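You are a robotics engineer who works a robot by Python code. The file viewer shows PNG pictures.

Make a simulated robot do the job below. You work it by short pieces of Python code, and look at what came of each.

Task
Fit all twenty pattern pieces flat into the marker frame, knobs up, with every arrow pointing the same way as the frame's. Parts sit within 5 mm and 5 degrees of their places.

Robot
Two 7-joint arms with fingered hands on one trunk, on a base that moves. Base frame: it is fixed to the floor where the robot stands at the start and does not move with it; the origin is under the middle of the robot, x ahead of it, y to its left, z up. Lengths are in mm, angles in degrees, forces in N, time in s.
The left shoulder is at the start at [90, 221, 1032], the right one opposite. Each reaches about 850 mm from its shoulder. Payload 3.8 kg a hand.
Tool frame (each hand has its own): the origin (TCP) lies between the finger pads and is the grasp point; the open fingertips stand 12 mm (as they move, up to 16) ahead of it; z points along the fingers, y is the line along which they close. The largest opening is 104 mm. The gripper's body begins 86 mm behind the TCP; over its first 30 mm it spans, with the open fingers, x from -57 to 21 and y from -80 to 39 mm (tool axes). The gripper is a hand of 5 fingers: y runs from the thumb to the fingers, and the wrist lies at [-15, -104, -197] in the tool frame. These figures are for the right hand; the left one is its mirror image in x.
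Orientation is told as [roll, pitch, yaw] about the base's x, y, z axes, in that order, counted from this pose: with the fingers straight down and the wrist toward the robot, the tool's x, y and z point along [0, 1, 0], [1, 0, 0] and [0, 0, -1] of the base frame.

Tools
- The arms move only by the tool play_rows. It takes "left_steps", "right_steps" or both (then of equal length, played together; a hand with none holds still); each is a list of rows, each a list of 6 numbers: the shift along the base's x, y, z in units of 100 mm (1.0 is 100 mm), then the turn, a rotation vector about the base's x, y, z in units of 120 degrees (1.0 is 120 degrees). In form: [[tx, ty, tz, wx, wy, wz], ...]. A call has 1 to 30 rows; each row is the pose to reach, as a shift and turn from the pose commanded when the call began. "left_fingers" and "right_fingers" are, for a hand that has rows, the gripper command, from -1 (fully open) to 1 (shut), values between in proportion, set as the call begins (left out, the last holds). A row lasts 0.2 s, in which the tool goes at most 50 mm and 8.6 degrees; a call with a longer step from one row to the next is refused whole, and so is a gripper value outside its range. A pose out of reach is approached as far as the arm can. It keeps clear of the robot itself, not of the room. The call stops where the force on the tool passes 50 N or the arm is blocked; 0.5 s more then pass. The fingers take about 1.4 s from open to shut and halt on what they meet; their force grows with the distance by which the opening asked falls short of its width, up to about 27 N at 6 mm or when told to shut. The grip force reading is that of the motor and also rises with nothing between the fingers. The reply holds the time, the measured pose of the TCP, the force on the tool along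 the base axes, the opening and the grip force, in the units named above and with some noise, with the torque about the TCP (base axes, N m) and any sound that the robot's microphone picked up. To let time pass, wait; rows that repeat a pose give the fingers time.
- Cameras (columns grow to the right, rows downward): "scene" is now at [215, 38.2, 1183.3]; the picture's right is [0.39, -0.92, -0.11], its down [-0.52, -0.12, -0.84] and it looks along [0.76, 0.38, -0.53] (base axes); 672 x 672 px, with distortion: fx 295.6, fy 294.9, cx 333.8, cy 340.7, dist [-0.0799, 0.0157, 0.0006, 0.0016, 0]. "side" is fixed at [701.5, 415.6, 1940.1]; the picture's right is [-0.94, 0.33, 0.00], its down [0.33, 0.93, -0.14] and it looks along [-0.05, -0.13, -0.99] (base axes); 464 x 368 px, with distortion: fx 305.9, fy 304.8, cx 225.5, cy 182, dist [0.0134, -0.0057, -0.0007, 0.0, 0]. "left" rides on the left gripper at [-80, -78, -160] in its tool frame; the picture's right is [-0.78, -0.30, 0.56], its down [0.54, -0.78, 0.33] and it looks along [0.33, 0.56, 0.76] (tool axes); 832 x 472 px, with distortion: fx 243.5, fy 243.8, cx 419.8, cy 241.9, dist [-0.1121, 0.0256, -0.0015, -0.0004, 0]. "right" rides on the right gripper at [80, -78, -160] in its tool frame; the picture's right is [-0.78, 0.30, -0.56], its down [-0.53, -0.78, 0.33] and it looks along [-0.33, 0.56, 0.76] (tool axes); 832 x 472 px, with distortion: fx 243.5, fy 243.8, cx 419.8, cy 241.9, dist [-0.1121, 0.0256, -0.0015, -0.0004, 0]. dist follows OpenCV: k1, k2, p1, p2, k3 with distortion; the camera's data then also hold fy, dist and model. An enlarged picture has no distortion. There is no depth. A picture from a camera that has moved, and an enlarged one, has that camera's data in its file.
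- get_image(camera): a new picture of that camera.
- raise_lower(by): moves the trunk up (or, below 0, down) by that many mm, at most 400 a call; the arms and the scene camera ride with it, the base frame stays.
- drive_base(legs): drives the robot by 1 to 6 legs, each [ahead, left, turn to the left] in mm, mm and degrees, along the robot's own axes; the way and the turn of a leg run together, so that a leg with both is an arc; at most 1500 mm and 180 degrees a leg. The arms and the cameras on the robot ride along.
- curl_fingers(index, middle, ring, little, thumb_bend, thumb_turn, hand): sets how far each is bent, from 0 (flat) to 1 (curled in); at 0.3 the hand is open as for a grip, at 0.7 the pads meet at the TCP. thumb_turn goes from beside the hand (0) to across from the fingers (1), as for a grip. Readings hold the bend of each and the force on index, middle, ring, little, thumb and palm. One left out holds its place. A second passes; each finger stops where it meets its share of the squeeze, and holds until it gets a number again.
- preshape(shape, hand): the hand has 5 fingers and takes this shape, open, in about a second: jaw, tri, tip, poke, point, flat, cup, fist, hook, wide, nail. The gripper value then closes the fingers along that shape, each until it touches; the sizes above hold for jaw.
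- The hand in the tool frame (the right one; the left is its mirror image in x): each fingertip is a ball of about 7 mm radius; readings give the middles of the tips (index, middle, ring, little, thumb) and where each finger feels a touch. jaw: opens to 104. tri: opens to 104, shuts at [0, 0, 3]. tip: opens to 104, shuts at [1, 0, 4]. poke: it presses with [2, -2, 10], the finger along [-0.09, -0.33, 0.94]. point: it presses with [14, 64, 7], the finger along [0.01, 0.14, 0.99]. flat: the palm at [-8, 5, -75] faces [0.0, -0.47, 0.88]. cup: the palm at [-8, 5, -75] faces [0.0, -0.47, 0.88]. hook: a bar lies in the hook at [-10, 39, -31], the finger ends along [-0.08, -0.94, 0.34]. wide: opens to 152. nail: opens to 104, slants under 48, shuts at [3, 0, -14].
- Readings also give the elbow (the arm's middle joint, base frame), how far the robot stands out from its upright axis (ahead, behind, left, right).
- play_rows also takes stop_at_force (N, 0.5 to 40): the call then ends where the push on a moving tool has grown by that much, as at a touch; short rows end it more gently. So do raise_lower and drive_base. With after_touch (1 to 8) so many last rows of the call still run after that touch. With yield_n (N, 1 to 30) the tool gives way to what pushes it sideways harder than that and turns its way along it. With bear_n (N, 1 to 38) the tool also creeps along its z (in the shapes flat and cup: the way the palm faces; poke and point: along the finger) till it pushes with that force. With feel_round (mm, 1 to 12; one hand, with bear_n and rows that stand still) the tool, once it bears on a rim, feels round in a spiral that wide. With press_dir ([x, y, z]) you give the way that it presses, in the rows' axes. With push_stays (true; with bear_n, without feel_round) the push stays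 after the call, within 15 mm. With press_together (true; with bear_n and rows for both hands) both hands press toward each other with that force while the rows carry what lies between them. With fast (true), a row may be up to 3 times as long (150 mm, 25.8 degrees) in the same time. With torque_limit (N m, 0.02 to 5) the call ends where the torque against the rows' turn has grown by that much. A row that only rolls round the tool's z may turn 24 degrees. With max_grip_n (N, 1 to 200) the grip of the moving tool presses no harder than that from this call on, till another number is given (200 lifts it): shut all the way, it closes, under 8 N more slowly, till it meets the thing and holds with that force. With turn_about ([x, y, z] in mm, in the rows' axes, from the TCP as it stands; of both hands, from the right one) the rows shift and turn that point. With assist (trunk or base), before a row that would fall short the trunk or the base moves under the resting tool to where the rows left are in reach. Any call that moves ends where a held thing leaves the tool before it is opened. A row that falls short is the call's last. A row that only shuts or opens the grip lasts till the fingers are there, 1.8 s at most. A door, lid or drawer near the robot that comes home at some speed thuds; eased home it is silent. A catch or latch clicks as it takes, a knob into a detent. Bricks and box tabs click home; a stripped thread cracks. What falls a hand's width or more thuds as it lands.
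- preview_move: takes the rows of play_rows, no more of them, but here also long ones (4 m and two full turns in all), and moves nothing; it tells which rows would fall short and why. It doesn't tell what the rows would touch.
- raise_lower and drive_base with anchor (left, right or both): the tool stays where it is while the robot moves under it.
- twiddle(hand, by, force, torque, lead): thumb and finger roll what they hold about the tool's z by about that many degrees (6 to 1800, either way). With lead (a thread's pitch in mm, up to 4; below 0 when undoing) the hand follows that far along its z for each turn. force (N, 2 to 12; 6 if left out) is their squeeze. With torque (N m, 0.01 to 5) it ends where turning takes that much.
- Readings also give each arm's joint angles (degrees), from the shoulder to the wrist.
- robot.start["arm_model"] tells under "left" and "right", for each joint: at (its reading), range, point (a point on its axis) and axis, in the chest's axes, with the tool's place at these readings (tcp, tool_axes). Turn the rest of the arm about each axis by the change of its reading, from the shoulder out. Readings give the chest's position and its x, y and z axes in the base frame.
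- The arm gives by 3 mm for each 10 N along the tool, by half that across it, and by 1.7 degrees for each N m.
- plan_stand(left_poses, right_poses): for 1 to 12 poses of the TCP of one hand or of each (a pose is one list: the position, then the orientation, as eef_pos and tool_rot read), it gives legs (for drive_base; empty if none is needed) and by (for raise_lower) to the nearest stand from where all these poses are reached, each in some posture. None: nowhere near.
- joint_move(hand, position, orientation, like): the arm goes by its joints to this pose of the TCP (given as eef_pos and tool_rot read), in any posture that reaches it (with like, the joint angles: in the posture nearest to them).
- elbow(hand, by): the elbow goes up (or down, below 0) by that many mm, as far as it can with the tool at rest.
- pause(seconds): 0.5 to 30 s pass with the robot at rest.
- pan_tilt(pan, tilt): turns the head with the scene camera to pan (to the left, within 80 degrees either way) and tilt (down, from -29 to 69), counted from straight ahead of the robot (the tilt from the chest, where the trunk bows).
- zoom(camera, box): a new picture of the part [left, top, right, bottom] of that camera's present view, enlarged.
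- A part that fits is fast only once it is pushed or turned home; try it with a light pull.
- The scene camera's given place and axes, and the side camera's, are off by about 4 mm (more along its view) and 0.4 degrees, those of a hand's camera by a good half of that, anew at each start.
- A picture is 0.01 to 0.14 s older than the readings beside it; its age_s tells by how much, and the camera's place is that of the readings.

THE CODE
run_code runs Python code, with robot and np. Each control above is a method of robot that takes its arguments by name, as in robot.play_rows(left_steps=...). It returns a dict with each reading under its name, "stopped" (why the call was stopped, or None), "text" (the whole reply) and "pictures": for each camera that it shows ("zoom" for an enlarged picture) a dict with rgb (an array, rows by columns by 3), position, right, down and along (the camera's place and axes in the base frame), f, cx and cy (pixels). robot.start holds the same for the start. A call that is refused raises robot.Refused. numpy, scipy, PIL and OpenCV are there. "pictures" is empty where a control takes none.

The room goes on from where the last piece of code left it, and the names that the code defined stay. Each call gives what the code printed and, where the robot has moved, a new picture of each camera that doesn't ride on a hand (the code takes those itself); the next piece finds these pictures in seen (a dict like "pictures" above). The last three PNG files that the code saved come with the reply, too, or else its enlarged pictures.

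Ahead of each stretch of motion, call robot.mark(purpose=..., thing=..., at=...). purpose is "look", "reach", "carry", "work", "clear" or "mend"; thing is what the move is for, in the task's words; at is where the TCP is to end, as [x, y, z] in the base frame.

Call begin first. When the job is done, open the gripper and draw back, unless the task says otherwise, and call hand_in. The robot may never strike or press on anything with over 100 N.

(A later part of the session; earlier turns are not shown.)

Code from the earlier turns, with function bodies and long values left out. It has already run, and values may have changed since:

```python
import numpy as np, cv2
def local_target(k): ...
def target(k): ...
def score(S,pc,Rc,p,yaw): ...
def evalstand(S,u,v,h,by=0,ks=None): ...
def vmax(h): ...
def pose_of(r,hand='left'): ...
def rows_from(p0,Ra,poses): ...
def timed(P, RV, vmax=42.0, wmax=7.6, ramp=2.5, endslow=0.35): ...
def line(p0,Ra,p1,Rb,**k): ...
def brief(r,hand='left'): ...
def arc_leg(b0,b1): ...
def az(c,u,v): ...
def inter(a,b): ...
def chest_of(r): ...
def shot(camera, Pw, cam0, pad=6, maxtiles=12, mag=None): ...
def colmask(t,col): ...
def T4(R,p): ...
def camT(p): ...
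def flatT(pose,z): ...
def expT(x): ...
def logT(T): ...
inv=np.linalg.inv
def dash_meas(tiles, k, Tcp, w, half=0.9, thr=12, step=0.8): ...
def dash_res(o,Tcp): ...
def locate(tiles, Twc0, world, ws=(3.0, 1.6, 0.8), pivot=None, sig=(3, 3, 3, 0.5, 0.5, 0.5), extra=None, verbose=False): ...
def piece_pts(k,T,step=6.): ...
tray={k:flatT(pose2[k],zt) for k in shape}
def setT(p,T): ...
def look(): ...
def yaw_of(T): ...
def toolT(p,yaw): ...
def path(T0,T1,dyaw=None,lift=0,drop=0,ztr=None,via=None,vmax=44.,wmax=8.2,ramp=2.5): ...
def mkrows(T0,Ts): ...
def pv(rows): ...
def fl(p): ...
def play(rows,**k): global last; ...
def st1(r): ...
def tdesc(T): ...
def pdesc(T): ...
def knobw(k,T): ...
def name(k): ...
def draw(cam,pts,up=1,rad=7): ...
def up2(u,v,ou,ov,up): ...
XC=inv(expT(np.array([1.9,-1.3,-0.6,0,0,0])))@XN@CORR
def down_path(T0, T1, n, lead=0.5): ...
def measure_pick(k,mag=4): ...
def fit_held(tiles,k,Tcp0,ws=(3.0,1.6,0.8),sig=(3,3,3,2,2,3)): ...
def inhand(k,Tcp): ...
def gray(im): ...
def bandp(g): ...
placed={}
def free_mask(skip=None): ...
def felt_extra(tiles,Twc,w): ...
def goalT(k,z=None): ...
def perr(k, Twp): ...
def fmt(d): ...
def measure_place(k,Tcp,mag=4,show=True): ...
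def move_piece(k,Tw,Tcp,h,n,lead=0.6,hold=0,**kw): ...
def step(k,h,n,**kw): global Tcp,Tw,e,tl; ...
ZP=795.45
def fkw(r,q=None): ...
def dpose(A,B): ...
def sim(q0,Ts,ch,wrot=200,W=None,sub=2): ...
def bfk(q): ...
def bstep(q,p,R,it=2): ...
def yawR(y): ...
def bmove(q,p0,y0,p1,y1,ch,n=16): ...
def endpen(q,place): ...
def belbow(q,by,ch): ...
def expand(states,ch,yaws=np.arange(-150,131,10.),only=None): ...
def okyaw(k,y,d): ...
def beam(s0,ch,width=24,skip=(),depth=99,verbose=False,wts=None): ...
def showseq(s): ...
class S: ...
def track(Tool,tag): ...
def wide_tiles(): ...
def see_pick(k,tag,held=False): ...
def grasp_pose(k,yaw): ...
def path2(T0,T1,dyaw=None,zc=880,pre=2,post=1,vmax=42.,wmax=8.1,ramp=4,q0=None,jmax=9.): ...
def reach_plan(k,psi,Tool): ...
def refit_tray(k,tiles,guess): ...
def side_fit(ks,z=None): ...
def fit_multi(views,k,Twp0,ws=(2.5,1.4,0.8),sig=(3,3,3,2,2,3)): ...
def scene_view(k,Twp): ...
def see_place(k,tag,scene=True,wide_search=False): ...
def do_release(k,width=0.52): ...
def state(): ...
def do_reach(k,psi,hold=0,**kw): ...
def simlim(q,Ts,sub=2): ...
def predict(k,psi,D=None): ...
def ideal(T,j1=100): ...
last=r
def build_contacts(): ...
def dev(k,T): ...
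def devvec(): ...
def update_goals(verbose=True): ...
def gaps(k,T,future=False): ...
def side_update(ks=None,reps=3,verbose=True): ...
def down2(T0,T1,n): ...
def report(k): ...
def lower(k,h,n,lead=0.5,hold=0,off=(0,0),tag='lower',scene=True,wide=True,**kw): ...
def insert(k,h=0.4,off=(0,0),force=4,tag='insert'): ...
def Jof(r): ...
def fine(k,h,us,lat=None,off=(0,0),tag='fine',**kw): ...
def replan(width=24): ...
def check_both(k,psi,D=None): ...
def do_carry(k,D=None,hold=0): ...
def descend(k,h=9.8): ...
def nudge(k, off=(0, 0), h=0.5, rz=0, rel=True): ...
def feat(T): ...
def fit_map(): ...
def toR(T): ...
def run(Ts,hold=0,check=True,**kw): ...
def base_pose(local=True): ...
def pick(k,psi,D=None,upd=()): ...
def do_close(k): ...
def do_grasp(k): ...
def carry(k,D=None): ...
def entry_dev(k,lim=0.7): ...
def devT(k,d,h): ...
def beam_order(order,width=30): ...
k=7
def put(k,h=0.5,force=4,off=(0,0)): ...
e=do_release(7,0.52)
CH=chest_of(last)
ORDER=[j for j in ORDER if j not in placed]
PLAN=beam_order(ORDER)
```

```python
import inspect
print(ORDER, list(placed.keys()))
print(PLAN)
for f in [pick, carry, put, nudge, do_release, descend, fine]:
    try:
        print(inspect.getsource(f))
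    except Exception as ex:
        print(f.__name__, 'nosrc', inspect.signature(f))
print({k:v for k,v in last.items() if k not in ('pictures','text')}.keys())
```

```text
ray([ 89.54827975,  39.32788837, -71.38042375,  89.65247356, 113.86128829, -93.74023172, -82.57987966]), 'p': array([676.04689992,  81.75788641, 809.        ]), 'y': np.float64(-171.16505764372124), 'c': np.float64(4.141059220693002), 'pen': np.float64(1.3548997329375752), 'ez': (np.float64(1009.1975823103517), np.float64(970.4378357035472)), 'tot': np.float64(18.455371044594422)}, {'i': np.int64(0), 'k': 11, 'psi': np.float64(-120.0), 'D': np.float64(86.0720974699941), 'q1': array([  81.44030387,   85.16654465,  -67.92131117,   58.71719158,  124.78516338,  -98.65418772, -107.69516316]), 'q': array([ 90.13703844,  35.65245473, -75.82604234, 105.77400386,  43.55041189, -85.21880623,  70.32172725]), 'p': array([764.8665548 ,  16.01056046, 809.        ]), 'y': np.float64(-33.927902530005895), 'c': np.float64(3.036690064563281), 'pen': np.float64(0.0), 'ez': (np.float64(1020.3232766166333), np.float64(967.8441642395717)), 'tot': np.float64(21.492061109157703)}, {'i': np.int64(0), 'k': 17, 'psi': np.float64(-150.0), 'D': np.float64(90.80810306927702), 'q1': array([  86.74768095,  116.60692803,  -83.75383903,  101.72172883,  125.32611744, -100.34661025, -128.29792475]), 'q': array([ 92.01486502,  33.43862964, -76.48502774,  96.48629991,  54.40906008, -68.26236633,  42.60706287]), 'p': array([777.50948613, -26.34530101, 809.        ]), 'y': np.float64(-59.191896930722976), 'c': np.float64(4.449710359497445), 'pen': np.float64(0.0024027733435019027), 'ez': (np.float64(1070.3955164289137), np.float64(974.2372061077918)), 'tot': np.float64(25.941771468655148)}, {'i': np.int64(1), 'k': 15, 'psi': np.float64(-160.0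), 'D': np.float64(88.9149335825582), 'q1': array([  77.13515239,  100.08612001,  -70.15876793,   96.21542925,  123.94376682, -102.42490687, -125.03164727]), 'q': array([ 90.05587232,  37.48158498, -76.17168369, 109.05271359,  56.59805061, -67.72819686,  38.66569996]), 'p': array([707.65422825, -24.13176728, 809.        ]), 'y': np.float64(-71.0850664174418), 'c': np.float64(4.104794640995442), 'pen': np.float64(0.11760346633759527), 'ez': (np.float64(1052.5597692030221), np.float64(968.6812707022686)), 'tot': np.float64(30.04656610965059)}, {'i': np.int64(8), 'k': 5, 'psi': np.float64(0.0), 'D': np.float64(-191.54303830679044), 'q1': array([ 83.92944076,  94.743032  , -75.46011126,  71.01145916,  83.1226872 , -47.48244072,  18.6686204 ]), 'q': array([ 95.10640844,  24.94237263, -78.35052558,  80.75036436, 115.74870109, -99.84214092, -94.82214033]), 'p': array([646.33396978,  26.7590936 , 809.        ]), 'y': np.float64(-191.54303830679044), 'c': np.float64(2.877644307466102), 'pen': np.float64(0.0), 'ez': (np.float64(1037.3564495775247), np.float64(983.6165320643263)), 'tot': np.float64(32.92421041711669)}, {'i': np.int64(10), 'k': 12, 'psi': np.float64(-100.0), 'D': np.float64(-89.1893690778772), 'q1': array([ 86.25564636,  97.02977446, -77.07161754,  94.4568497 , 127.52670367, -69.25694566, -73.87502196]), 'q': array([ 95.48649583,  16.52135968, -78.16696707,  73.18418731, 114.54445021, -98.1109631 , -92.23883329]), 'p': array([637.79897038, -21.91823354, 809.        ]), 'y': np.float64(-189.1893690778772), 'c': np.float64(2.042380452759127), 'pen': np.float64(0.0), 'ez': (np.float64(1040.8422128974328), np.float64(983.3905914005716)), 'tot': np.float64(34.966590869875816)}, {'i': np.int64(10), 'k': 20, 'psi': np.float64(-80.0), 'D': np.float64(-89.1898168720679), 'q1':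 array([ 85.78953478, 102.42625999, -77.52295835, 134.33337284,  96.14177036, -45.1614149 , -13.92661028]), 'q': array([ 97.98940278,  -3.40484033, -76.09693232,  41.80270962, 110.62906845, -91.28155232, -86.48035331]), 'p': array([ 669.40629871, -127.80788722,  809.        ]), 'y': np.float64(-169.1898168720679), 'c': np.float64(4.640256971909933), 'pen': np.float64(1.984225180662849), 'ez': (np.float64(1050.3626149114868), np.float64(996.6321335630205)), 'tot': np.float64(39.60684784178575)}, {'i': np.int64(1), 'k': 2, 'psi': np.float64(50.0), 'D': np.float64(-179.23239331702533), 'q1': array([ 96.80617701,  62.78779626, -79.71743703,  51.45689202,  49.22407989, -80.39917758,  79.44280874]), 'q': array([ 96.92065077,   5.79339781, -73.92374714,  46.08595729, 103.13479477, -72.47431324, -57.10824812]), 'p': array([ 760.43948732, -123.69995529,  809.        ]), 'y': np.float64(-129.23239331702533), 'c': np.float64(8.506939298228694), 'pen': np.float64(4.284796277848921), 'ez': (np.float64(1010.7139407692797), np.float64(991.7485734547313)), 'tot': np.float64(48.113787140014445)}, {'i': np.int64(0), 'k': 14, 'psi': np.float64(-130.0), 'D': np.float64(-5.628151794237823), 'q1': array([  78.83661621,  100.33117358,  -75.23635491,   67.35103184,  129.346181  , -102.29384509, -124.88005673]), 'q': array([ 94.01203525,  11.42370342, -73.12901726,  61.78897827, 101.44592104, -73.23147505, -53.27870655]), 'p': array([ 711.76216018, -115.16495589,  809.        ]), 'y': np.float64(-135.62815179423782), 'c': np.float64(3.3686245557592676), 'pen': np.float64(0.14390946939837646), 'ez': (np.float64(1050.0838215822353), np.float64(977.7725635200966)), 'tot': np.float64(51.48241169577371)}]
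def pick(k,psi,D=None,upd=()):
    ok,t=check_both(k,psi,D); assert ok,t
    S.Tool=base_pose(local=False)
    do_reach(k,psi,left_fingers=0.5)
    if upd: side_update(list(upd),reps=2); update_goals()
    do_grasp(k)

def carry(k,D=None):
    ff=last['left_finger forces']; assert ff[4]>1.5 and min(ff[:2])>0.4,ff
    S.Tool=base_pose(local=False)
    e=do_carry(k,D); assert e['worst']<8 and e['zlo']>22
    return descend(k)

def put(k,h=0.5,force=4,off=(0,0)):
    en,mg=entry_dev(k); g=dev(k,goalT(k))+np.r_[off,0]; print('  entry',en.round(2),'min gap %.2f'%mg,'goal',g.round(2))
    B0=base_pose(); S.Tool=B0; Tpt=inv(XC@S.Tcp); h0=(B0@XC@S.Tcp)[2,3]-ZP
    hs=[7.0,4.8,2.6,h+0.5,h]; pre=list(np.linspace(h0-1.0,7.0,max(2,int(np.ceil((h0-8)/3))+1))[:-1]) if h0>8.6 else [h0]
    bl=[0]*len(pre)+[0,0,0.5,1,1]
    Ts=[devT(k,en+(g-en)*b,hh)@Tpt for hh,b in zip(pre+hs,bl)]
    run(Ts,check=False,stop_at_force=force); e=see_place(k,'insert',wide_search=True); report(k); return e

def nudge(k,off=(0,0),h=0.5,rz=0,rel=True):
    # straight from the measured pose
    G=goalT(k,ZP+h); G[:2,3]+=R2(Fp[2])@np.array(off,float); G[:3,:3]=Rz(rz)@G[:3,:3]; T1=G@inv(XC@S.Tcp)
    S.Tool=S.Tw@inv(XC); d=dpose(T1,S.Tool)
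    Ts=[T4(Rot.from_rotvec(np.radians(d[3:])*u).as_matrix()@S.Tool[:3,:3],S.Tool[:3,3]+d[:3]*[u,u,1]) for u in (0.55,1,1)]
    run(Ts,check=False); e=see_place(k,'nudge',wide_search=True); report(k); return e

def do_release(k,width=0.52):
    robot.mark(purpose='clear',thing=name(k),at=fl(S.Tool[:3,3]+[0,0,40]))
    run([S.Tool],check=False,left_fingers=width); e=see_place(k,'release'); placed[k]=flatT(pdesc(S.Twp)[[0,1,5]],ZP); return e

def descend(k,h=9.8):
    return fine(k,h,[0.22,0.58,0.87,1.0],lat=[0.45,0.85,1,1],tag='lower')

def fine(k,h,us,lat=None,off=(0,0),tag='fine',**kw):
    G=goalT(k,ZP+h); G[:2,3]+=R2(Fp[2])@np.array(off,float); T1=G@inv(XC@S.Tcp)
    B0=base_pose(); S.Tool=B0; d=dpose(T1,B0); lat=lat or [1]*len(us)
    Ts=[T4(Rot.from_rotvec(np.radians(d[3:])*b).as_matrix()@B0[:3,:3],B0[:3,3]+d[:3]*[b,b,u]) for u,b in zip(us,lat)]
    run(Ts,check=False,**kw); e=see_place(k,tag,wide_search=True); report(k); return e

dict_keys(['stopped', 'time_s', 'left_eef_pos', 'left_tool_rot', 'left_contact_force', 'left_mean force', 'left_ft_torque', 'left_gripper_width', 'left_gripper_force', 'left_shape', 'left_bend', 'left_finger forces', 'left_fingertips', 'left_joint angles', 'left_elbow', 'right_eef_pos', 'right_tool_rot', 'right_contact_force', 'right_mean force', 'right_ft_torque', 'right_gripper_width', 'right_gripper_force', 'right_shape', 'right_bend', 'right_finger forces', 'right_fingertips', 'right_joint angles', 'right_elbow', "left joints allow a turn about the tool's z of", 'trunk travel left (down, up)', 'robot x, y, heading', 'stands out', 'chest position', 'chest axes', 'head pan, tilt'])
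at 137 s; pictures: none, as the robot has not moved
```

```python
k=4; predict(4,0); pick(4,0,upd=[7,18,8])
```

```text
4 0 rows 17 18 pick [ 117.   52. -116.   58.   76.  -53.   53.] place [ 113.   39. -103.   85.  101.  -45.   -9.] minmargin [40. 44. 30. 55. 61. 10. 34.] err 0.0 elbow 1057 1053 1053
> 17 rows 3.8s  stop None t 141.0 F [0.0, 0.2, -0.3] w 25.0 gf 0.0 q [119.4, 53.3, -113.6, 59.3, 75.4, -56.7, 51.6] elbow z 1065.8
  [reach] cmd [197.13 271.98  20.57   1.86   1.06 -49.17] miss [-1.   -0.6   0.46 -0.2   0.01  0.17] abs [ 0.08 -0.55  0.41 -0.04  0.12  0.38]
  knob in tool [ 1.02  2.97 42.45] [ 1.4 -0.2 -1.  -0.  -0.   0. ] (140, 0.01)
  side 7 [-0.11 -0.61 -0.21] change [-0.05 -0.08  0.05] n 942 mad 0.04
  side 18 [-0.33 -0.14  0.07] change [-0.03 -0.13 -0.21] n 707 mad 0.03
  side 8 [-0.64 -0.37 -0.08] change [-0.01  0.09 -0.02] n 567 mad 0.03
  goals: least gap 0.74 at (5, 13, (-1, 0)) {4: [-0.4, -0.4, 0.1], 5: [0.4, -0.1, 0.2], 6: [-0.4, -0.2, 0.2], 11: [-0.1, -0.3, 0.0], 12: [0.3, 0.0, 0.0], 17: [-0.2, -0.2, 0.1]}
> 3 rows 0.9s  stop None t 141.9 F [0.0, -0.2, 0.8] w 25.0 gf 0.1 q [117.5, 52.7, -116.1, 58.7, 75.8, -53.1, 53.2] elbow z 1058.4
Traceback (most recent call last):
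  File "code101", line 1, in <module>
    k=4; predict(4,0); pick(4,0,upd=[7,18,8])
                       ~~~~^^^^^^^^^^^^^^^^^^
  File "code88", line 7, in pick
    do_grasp(k)
    ~~~~~~~~^^^
  File "code89", line 9, in do_grasp
    run(down2(S.Tool,Tg,n),check=False); see_pick(k,'down')
                                         ~~~~~~~~^^^^^^^^^^
  File "code51", line 23, in see_pick
    assert k in info and info[k][0]>60 and info[k][1]<0.1 and np.abs(x[:3]).max()<6,(x,info)
           ^^^^^^^^^^^^^^^^^^^^^^^^^^^^^^^^^^^^^^^^^^^^^^^^^^^^^^^^^^^^^^^^^^^^^^^^
AssertionError: (array([ 0.6821467 , -0.52087551, -1.18863412,  0.02397376,  0.03071083,  0.08061614]), {4: (60, 0.01)})
at 142 s; pictures: scene, side, 636_zoom.png, 637_zoom.png, 640_zoom.png
```

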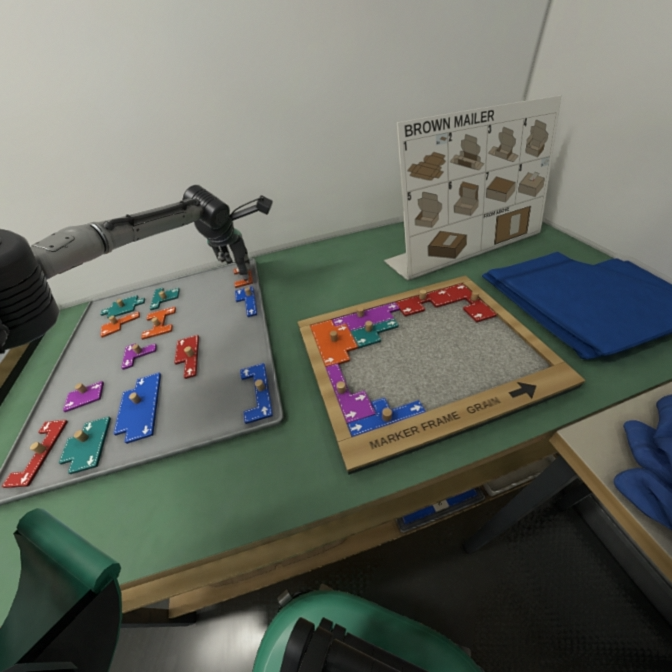

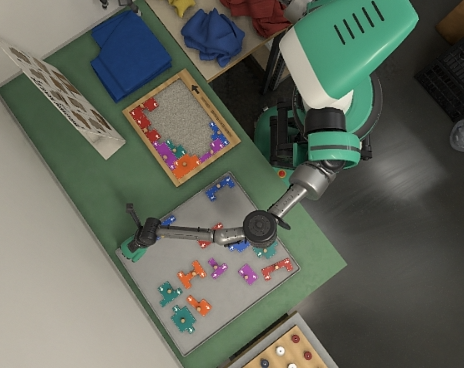

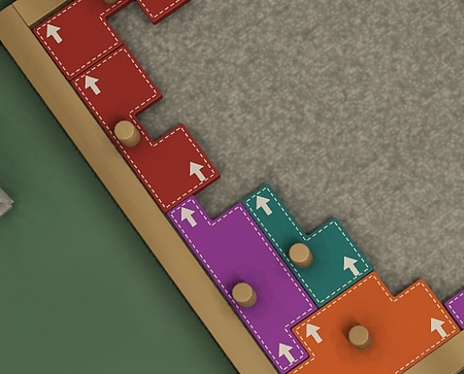

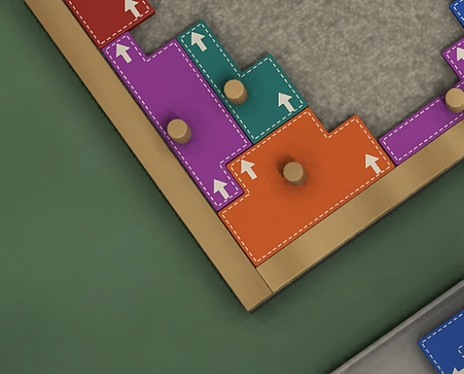

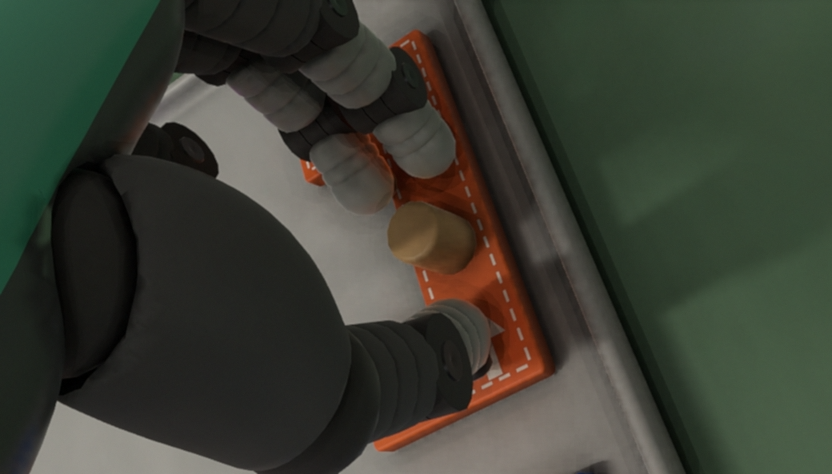

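```python
src=inspect.getsource(see_pick); print(src)
exec(src.replace('info[k][0]>60','info[k][0]>35'))
see_pick(k,'down')
kb=(inv(S.Tool)@np.r_[knobw(k,tray[k]),1])[:3]; print(kb)
```

```text
  [down] cmd [  0.4    0.24 -27.79   0.17  -0.05  -0.  ] miss [-0.56  1.06  0.01 -0.27 -0.02  0.17] abs [ 0.11  0.86  0.15 -0.28  0.14  0.45]
  knob in tool [-0.52  2.04 14.42] [ 0.7 -0.5 -1.2  0.   0.   0.1] (59, 0.01)
[-0.51803757  2.04329026 14.41537714]
at 142 s; pictures: 643_zoom.png
```

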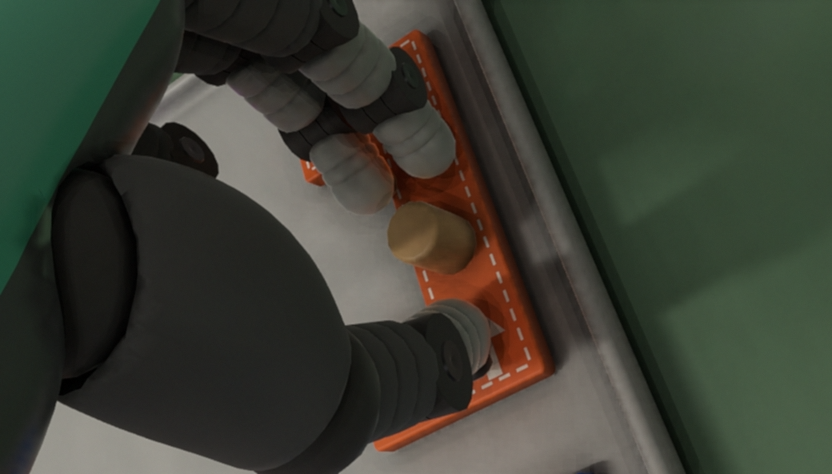

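```python
do_close(k); e=carry(k)
```

```text
> 1 rows 1.3s  stop None t 143.2 F [-1.0, -0.5, 0.2] w 1.3 gf 4.2 q [117.5, 52.7, -116.1, 58.8, 75.7, -53.1, 53.3] elbow z 1060.2
   [3.0, 1.6, 0.0, 0.0, 4.5, 0.1]
  held {'n': 72, 'mad': 0.007, 'sd': [0.04, 0.07, 0.19, 0.15, 0.13, 0.06], 'x': [0.76, 0.72, -0.39, -0.15, 0.07, 1.99]} knob base in tool [ 0.16  2.81 14.8 ] tilt [-0.11  0.01]
> 18 rows 4.0s  stop None t 147.2 F [-0.6, 1.0, 0.8] w 1.2 gf 4.9 q [114.7, 39.2, -100.5, 84.3, 104.1, -49.2, -11.9] elbow z 1060.4
  [carry] cmd [-212.86 -364.69   38.15   -0.13    0.01  -90.87] miss [ 0.36  0.44 -0.35  0.17 -0.02  0.02] abs [ 1.23  0.46 -0.35  0.37 -0.01  0.27]
  cam [-0.3  0.6  0.1 -0.   0.1  0.1] {10: (66, 0.11), 18: (220, 0.06), 8: (14, 0.06), 19: (157, 0.13), 7: (226, 0.05), 'felt': (633, 0.54)}
  scene [ 0.1  0.   0.7 -0.  -0.  -0. ] 8 (658, 0.55) | hand only dx=0.7 dy=0.79 dz=30.26 rx=1.78 ry=0.25 rz=-1.15 worst=1.46 zlo=29.68 zhi=31.43
  held {'v': [(82, 0.03), (130, 0.04)], 'sd': [0.02, 0.03, 0.03, 0.06, 0.03, 0.03], 'x': [0.03, -0.02, 0.03, 0.18, -0.1, -0.02]} slip [ 1.09  0.28 -0.35  1.89 -0.02 -1.2 ]
  ERR dx=0.73 dy=0.76 dz=30.29 rx=1.96 ry=0.15 rz=-1.18 worst=1.45 zlo=29.76 zhi=31.51
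  gaps {7: -0.5, 8: -0.36, 18: 1.64} future {6: 0.1, 11: 2.0, 17: 0.72} | knob base in tool [ 0.45  3.89 15.15] tilt [-2. -0.] [4.4, 3.0, 0.1, 0.1, 5.9, 0.0] 1.2
> 4 rows 1.1s  stop None t 148.3 F [-0.2, -0.6, -0.7] w 1.2 gf 5.1 q [113.0, 39.1, -101.8, 83.7, 104.7, -47.0, -11.9] elbow z 1054.9
  [lower] cmd [ -0.3    0.82 -20.73  -0.45   1.71   1.18] miss [ 0.05 -0.63 -0.92  0.25 -0.28 -0.15] abs [ 1.06 -0.35 -1.03  0.39 -0.15  0.12]
  cam [ 0.5 -0.1 -1.3  0.   0.2  0. ] {10: (40, 0.13), 18: (207, 0.06), 8: (34, 0.04), 19: (166, 0.13), 7: (210, 0.05), 'felt': (597, 0.53)}
  scene [-0.2  0.1  1.5 -0.  -0.1  0. ] 8 (643, 0.62) | hand only dx=0.55 dy=0.01 dz=8.81 rx=0.19 ry=0.26 rz=-0.1 worst=0.61 zlo=8.52 zhi=9.07
  held {'v': [(80, 0.02), (132, 0.04)], 'sd': [0.02, 0.03, 0.04, 0.06, 0.03, 0.03], 'x': [0.2, 0.22, -0.55, 0.25, -0.21, -0.08]} slip [ 0.18  0.28 -0.61  0.09 -0.11 -0.04]
  ERR dx=0.75 dy=0.23 dz=8.26 rx=0.43 ry=0.05 rz=-0.18 worst=0.85 zlo=8.13 zhi=8.54
  gaps {7: 0.54, 8: 0.19, 18: 1.85} future {6: 0.27, 11: 1.28, 17: 1.16} | knob base in tool [ 0.75  4.07 15.76] tilt [-2.09 -0.12] [4.5, 2.8, 0.0, 0.0, 5.9, 0.0] 1.2
at 148 s; pictures: scene, side, a.png
```

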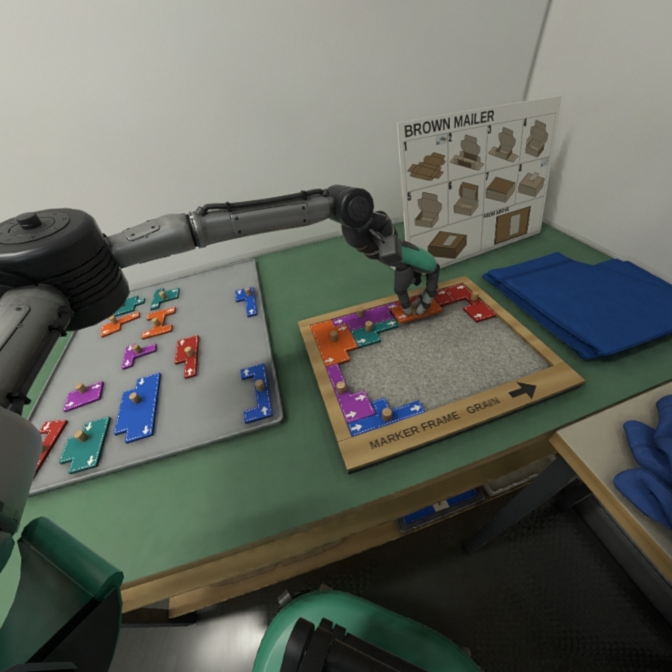

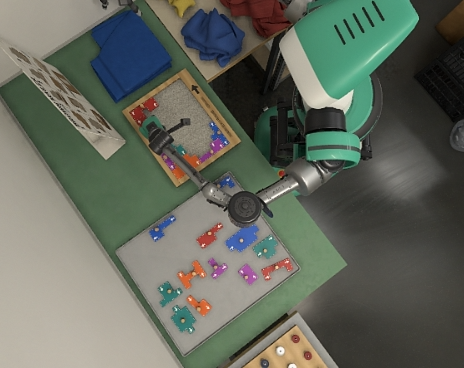

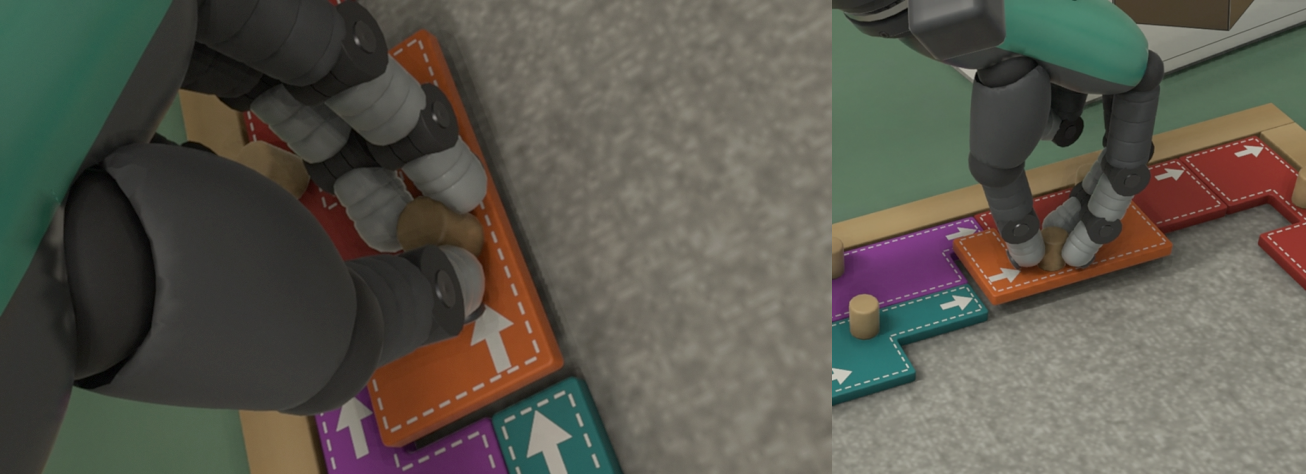

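```python
e=put(k)
```

```text
entry [-0.38 -1.06  0.18] min gap 0.86 goal [-0.43 -0.41  0.13]
> 6 rows 1.7s  stop None t 150.0 F [0.3, 0.0, 0.6] w 1.2 gf 5.4 q [112.1, 39.0, -101.7, 83.4, 104.8, -46.7, -12.2] elbow z 1052.7
  [insert] cmd [-0.29  0.35 -8.29 -0.02  0.24  0.09] miss [-0.54 -0.35  0.35  0.15  0.1  -0.2 ] abs [ 0.47 -0.36 -0.15  0.39  0.11  0.02]
  cam [-0.6  0.7 -1.2  0.   0.2  0.1] {10: (29, 0.15), 18: (207, 0.06), 8: (45, 0.07), 19: (165, 0.13), 7: (231, 0.05), 'felt': (593, 0.51)}
  scene [ 0.2 -0.  -0.3 -0.   0.  -0. ] 8 (635, 0.59) | hand only dx=-0.05 dy=-0.87 dz=1.4 rx=-0.31 ry=0.42 rz=-0.07 worst=0.94 zlo=0.82 zhi=1.7
  held {'v': [(81, 0.03), (133, 0.04)], 'sd': [0.02, 0.03, 0.04, 0.06, 0.03, 0.03], 'x': [-0.04, -0.11, 0.25, 0.1, -0.04, 0.02]} slip [-0.23 -0.33  0.81 -0.16  0.2   0.14]
  ERR dx=-0.09 dy=-0.98 dz=1.65 rx=-0.21 ry=0.38 rz=-0.05 worst=1.03 zlo=1.16 zhi=1.91
  gaps {7: 0.77, 8: 1.05, 18: 1.04} future {6: 1.13, 11: 0.04, 17: 0.07} | knob base in tool [ 0.39  3.83 14.96] tilt [-1.94  0.09] [4.4, 2.9, 0.0, 0.0, 6.0, 0.0] 1.2
at 150 s; pictures: scene, side, a.png
```

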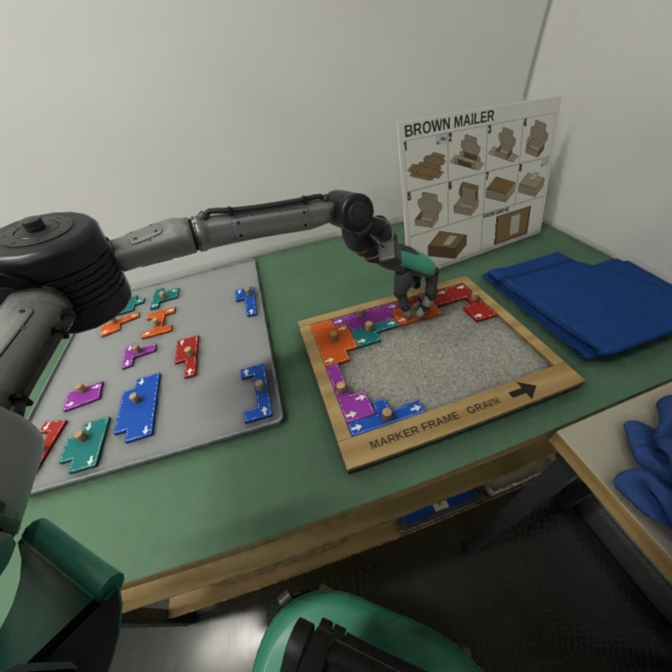

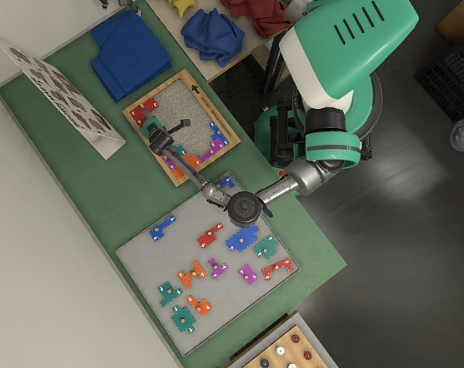

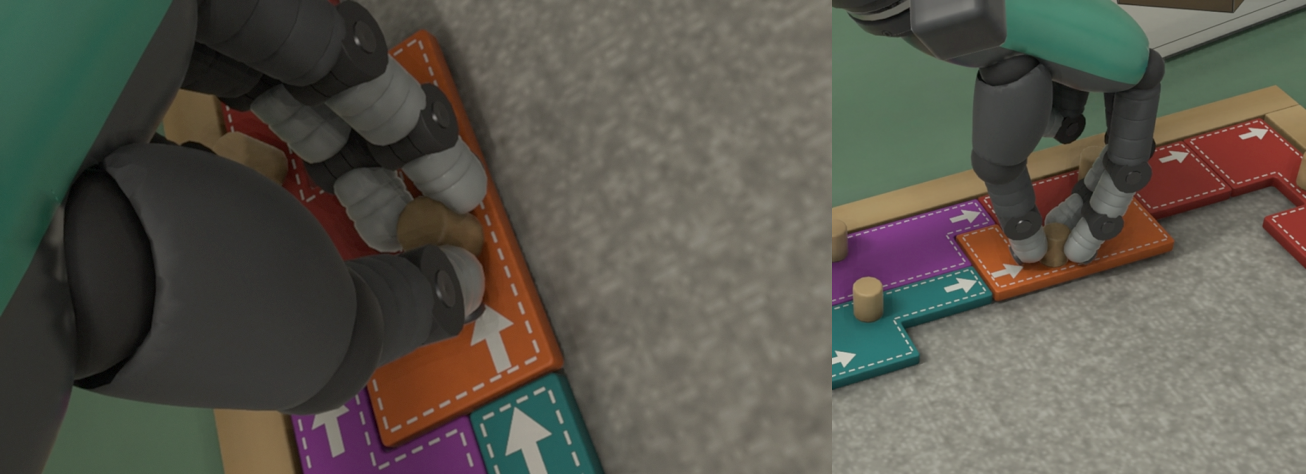

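```python
e=nudge(k,off=(0,0.15),h=0.45)
```

```text
> 3 rows 0.6s  stop None t 150.6 F [-0.4, 0.2, 0.0] w 1.2 gf 4.7 q [111.9, 39.5, -101.7, 83.9, 104.3, -45.9, -12.2] elbow z 1052.5
  [nudge] cmd [ 1.02  0.31 -1.23 -0.3  -0.31  0.05] miss [-0.26  0.5   0.11 -0.19 -0.18 -0.  ] abs [ 0.21  0.14 -0.04  0.2  -0.06  0.01]
  cam [-1.8  0.1 -0.1  0.   0.1  0.1] {10: (27, 0.14), 18: (210, 0.06), 8: (46, 0.05), 19: (172, 0.14), 7: (229, 0.05), 'felt': (589, 0.52)}
  scene [ 0. -0. -0.  0.  0.  0.] 8 (637, 0.58) | hand only dx=-0.47 dy=0.17 dz=0.35 rx=0.01 ry=-0.18 rz=0.0 worst=0.47 zlo=0.24 zhi=0.53
  held {'v': [(77, 0.01), (136, 0.03)], 'sd': [0.02, 0.03, 0.04, 0.06, 0.03, 0.03], 'x': [0.09, 0.11, -0.27, 0.15, -0.06, -0.02]} slip [ 0.12  0.2  -0.49  0.04 -0.01 -0.01]
  ERR dx=-0.37 dy=0.28 dz=0.08 rx=0.16 ry=-0.24 rz=-0.02 worst=0.38 zlo=-0.09 zhi=0.41
  gaps {7: 0.47, 8: 0.86, 18: 0.75} future {6: 1.42, 11: 1.27, 17: 1.33} | knob base in tool [ 0.61  3.96 15.45] tilt [-1.98  0.08] [4.5, 3.0, 0.0, 0.0, 5.9, 0.1] 1.2
at 151 s; pictures: scene, side, a.png
```

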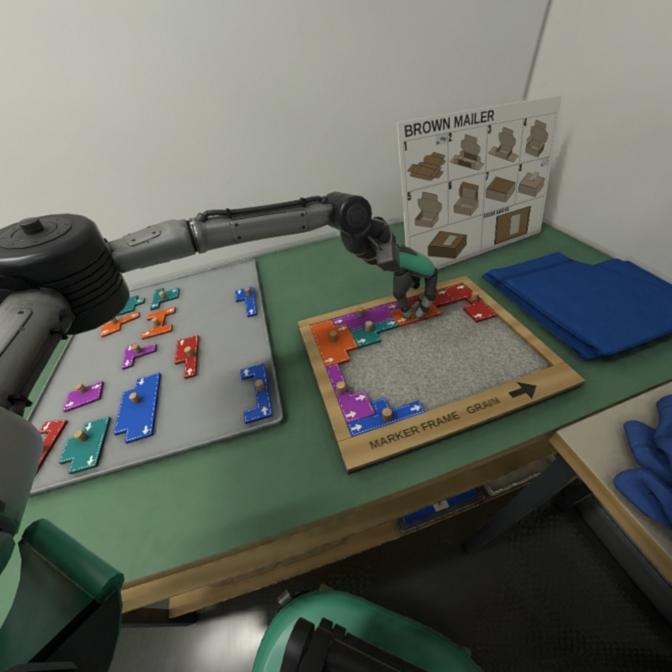

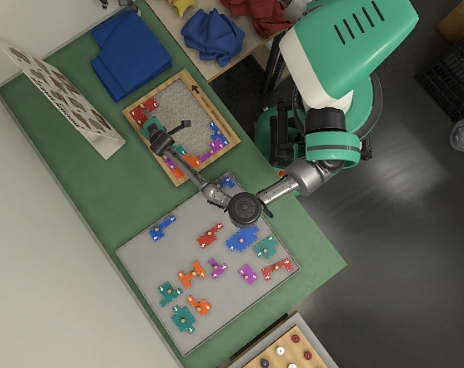

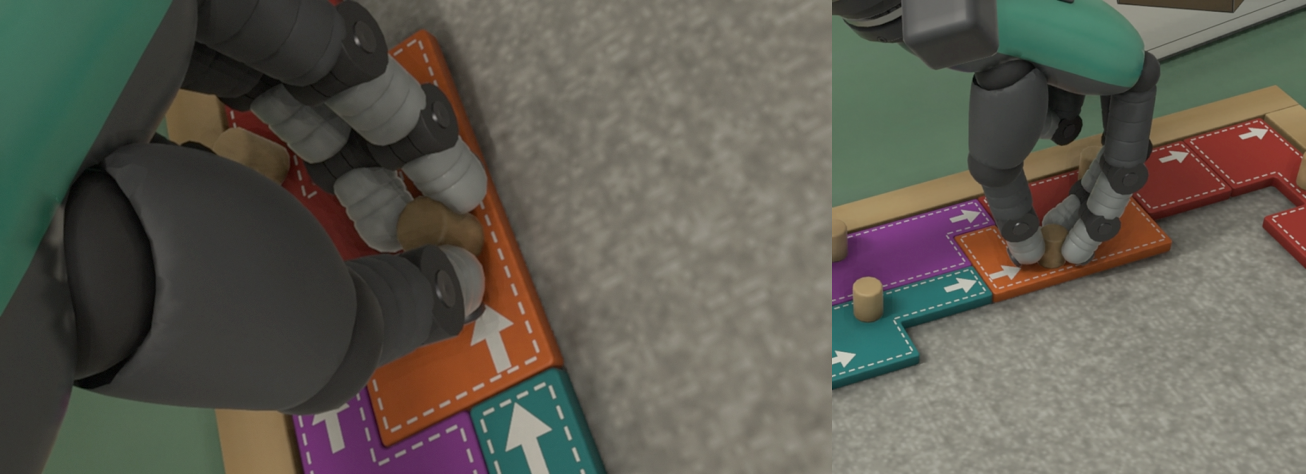

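```python
def after():
    global CH,ORDER,PLAN
    update_goals(); CH=chest_of(last); ORDER=[j for j in ORDER if j not in placed]
    if ORDER:
        PLAN=beam_order(ORDER)
e=do_release(k,0.52); after()
```

```text
> 1 rows 1.5s  stop None t 152.1 F [0.4, 0.1, 0.9] w 26.0 gf 0.1 q [111.9, 39.5, -101.7, 83.9, 104.3, -45.9, -12.2] elbow z 1052.5
  [release] cmd [0. 0. 0. 0. 0. 0.] miss [-0.03 -0.08 -0.36  0.02  0.01 -0.03] abs [ 0.19  0.06 -0.4   0.22 -0.05 -0.01]
  cam [-1.8  0.2 -0.4  0.   0.1  0.1] {10: (26, 0.15), 18: (209, 0.06), 8: (90, 0.06), 19: (171, 0.14), 7: (181, 0.06), 'felt': (589, 0.52)}
  scene [-0.  0.  0. -0. -0. -0.] 8 (638, 0.6) | hand only dx=-0.47 dy=0.24 dz=-0.16 rx=0.16 ry=0.08 rz=-0.09 worst=0.48 zlo=-0.27 zhi=-0.02
  held {'v': [(49, 0.01), (108, 0.03)], 'sd': [0.03, 0.03, 0.04, 0.1, 0.05, 0.05], 'x': [0.02, -0.06, 0.14, -0.12, -0.11, -0.02]} slip [-0.14 -0.04  0.25 -0.12  0.18 -0.06]
  ERR dx=-0.45 dy=0.19 dz=-0.02 rx=0.04 ry=-0.04 rz=-0.11 worst=0.47 zlo=-0.05 zhi=0.03
  goals: least gap 0.74 at (5, 13, (-1, 0)) {5: [0.4, -0.1, 0.2], 6: [-0.5, -0.2, 0.2], 11: [-0.1, -0.2, 0.0], 12: [0.3, 0.1, 0.0], 17: [-0.3, -0.2, 0.0]}
total 49.5
 6 psi  -50 D    1 c   2.3 pen   0.0 [ 121.   95. -109.   77.  111.  -55.  -38.] [ 113.   18. -104.   80.   66.  -58.   61.] [1024. 1061.]
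 9 psi    0 D  -89 c   1.5 pen   0.0 [ 119.   66. -111.   87.   61.  -63.   68.] [ 115.   53. -104.  106.   92.  -44.    1.] [1052. 1054.]
16 psi -160 D  103 c   8.6 pen   4.4 [  92.  117.  -88.   93.  116. -110. -145.] [ 86.  59. -72. 125.  54. -70.  48.] [1059.  979.]
 1 psi   10 D -181 c   4.7 pen   1.9 [ 86.  75. -66.  43.  73. -54.  18.] [ 89.  39. -71.  90. 114. -94. -83.] [1009.  969.]
11 psi -120 D   86 c   3.0 pen   0.0 [  81.   85.  -67.   58.  124.  -99. -108.] [ 89.  36. -75. 106.  43. -85.  70.] [1020.  966.]
17 psi -150 D   91 c   4.4 pen   0.0 [  86.  116.  -83.  101.  126. -100. -129.] [ 91.  34. -76.  97.  54. -68.  42.] [1072.  972.]
15 psi -160 D   89 c   4.1 pen   0.1 [  76.  100.  -69.   96.  124. -102. -125.] [ 89.  38. -76. 109.  56. -68.  38.] [1053.  967.]
 5 psi   30 D -192 c   2.9 pen   0.0 [ 83.  90. -72.  74.  60. -63.  60.] [ 92.  36. -75.  93. 113. -83. -69.] [1030.  976.]
12 psi  -80 D  -89 c   2.0 pen   0.0 [ 85. 104. -78. 103. 122. -55. -54.] [ 93.  24. -76.  83. 112. -87. -74.] [1053.  974.]
20 psi  -80 D  -89 c   4.4 pen   1.8 [ 84. 103. -76. 134.  97. -45. -15.] [ 97.  -3. -75.  42. 110. -92. -86.] [1053.  995.]
 2 psi   50 D -179 c   8.2 pen   4.0 [ 96.  62. -78.  51.  48. -80.  79.] [ 96.   6. -73.  46. 102. -73. -57.] [1009.  990.]
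14 psi -130 D   -6 c   3.3 pen   0.1 [  77.  100.  -74.   67.  130. -102. -125.] [ 93.  11. -72.  62. 100. -74. -53.] [1051.  975.]
at 152 s; pictures: scene, side, a.png
```

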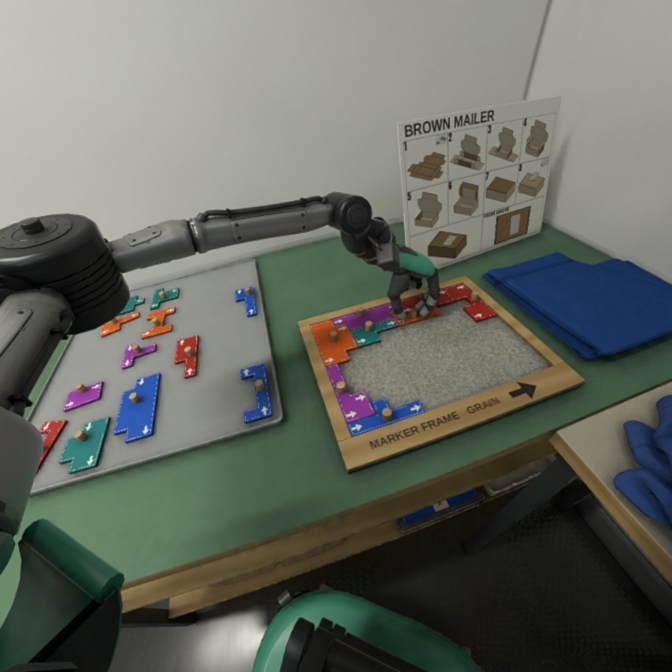

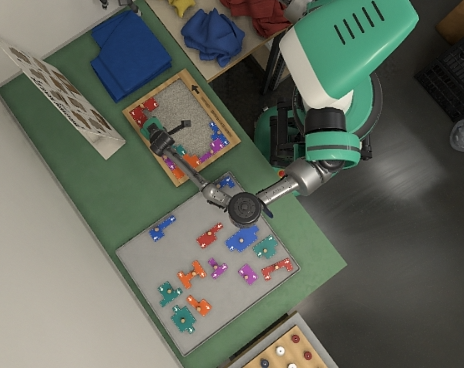

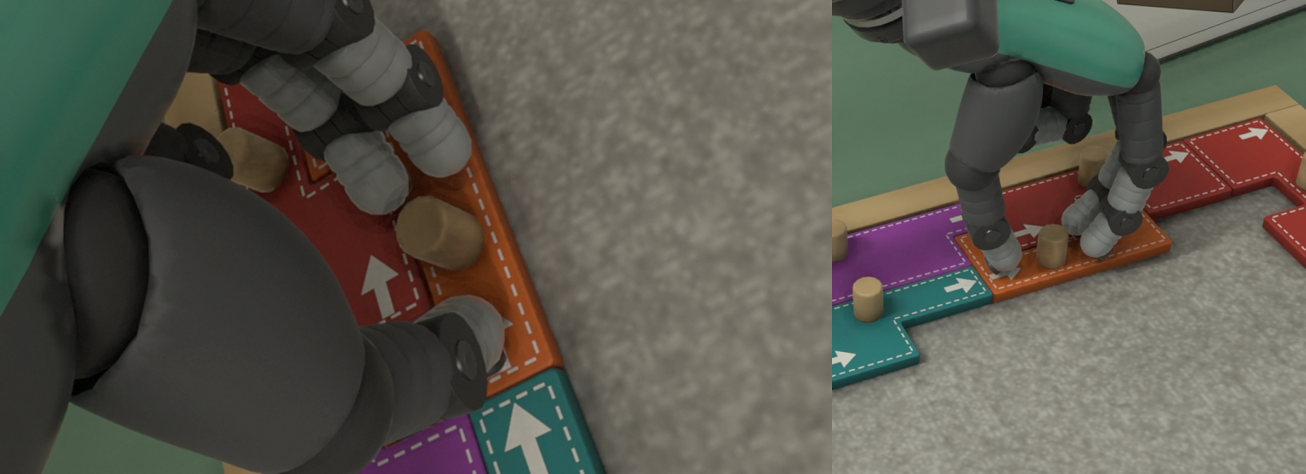

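```python
k=6; predict(6,-50); pick(6,-50,upd=[4,8,19]); e=carry(k)
```

```text
6 -50 rows 20 22 pick [ 120.   95. -108.   77.  111.  -55.  -38.] place [ 113.   19. -103.   81.   66.  -59.   61.] minmargin [ 45.  42.  39.  34.  53.  50. 111.] err 0.0 elbow 1024 1024 1059
> 20 rows 4.4s  stop None t 156.5 F [-0.8, 0.5, 0.3] w 26.5 gf 0.0 q [113.5, 95.6, -96.0, 78.5, 109.3, -59.2, -35.1] elbow z 1027.9
  [reach] cmd [ 52.82 536.54  19.93   1.5   -1.48  39.52] miss [ 0.36 -0.41 -0.56  0.05 -0.05 -0.01] abs [ 1.13 -0.4  -0.67  0.07  0.16  0.23]
  knob in tool [ 0.7   1.26 41.44] [ 0.4  2.8 -0.6 -0.  -0.1  0.1] (202, 0.01)
  side 4 [-0.84 -0.33  0.07] change [ 0.03 -0.08  0.05] n 373 mad 0.03
  side 8 [-0.64 -0.37 -0.08] change [0. 0. 0.] n 486 mad 0.03
  side 19 [-0.8   0.02  0.34] change [-0.    0.06  0.  ] n 460 mad 0.03
  goals: least gap 0.74 at (5, 13, (-1, 0)) {5: [0.4, -0.1, 0.2], 6: [-0.5, -0.2, 0.3], 11: [-0.1, -0.2, 0.0], 12: [0.3, 0.0, 0.0], 17: [-0.3, -0.2, 0.1]}
> 3 rows 1.0s  stop None t 157.5 F [0.5, -0.5, -0.1] w 26.5 gf 0.0 q [111.1, 95.5, -98.2, 78.4, 111.5, -55.0, -37.1] elbow z 1027.4
  [down] cmd [ -0.15   0.17 -27.37  -0.1    0.05   0.  ] miss [ 0.43 -0.5   0.47  0.1  -0.06 -0.05] abs [ 1.35 -0.65  0.14  0.22  0.1   0.19]
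  knob in tool [ 0.75  1.16 14.88] [ 0.9  1.2 -0.6 -0.  -0.1 -0.1] (145, 0.01)
> 1 rows 1.5s  stop None t 159.0 F [-0.1, -0.2, -0.5] w 5.0 gf 2.8 q [111.1, 95.5, -98.2, 78.3, 111.5, -55.0, -37.1] elbow z 1027.1
   [1.1, 2.0, 0.0, 0.0, 2.3, 0.0]
  held {'n': 136, 'mad': 0.006, 'sd': [0.02, 0.05, 0.09, 0.05, 0.1, 0.04], 'x': [-1.42, -0.47, -0.26, 0.0, -0.05, -0.89]} knob base in tool [ 1.32 -0.22 15.14] tilt [ 0.15 -0.05]
> 22 rows 4.9s  stop None t 163.9 F [0.9, 0.3, 0.3] w 4.6 gf 3.4 q [110.5, 19.6, -93.8, 81.2, 63.5, -66.3, 58.0] elbow z 1047.8
  [carry] cmd [ -69.54 -639.34   38.19    0.13   -0.03    1.91] miss [-0.56  0.21  0.31  0.03 -0.    0.17] abs [0.34 0.16 0.13 0.16 0.15 0.41]
  cam [-0.8 -1.6 -0.5  0.1  0.1  0.1] {8: (85, 0.05), 19: (146, 0.04), 4: (105, 0.12), 'felt': (322, 0.56)}
  scene [ 0.1 -0.2 -2.5  0.   0.1  0. ] 9 (619, 0.67) | hand only dx=0.17 dy=-0.31 dz=31.17 rx=-2.37 ry=0.39 rz=4.07 worst=3.85 zlo=28.66 zhi=32.77
  held {'v': [(131, 0.02), (243, 0.05)], 'sd': [0.01, 0.02, 0.02, 0.02, 0.03, 0.02], 'x': [0.02, 0.07, -0.12, 0.11, 0.04, 0.0]} slip [ 0.57  0.23 -0.26 -2.29  0.33  3.91]
  ERR dx=0.19 dy=-0.24 dz=31.05 rx=-2.26 ry=0.44 rz=4.08 worst=3.83 zlo=28.62 zhi=32.61
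  gaps {4: -2.35, 8: 0.35, 19: -0.86} future {2: -1.18, 15: -1.66, 17: -1.56} | knob base in tool [ 1.11  0.36 15.4 ] tilt [1.7  1.67] [1.0, 3.5, 0.0, 0.1, 3.5, 0.1] 4.6
> 4 rows 1.2s  stop None t 165.1 F [0.3, -0.1, -0.5] w 4.6 gf 3.2 q [108.5, 20.7, -95.2, 83.2, 59.8, -62.5, 56.4] elbow z 1039.2
  [lower] cmd [ -0.82   0.43 -21.07   0.34  -2.27  -3.97] miss [-0.7  -0.58 -0.46 -0.19 -0.12 -0.16] abs [-0.03 -0.6  -0.56 -0.05  0.01  0.14]
  cam [-1.4 -1.2 -0.7  0.   0.1 -0. ] {8: (89, 0.05), 19: (142, 0.05), 4: (57, 0.1), 'felt': (276, 0.46)}
  scene [ 0.1  0.1 -0.  -0.  -0.  -0. ] 9 (593, 0.68) | hand only dx=0.41 dy=-0.87 dz=9.5 rx=0.21 ry=-0.3 rz=-0.42 worst=1.11 zlo=9.21 zhi=9.87
  held {'v': [(135, 0.02), (237, 0.04)], 'sd': [0.01, 0.02, 0.03, 0.02, 0.04, 0.03], 'x': [0.01, 0.16, -0.29, 0.07, 0.0, 0.04]} slip [ 0.01  0.11 -0.13  0.21 -0.08 -0.22]
  ERR dx=0.43 dy=-0.7 dz=9.21 rx=0.28 ry=-0.29 rz=-0.38 worst=0.92 zlo=8.89 zhi=9.65
  gaps {4: 2.11, 8: 1.6, 19: 0.19} future {2: 0.28, 15: 0.44, 17: 0.52} | knob base in tool [ 1.19  0.44 15.53] tilt [1.58 1.47] [1.0, 3.6, 0.0, 0.0, 3.5, 0.0] 4.6
at 165 s; pictures: scene, side, a.png
```

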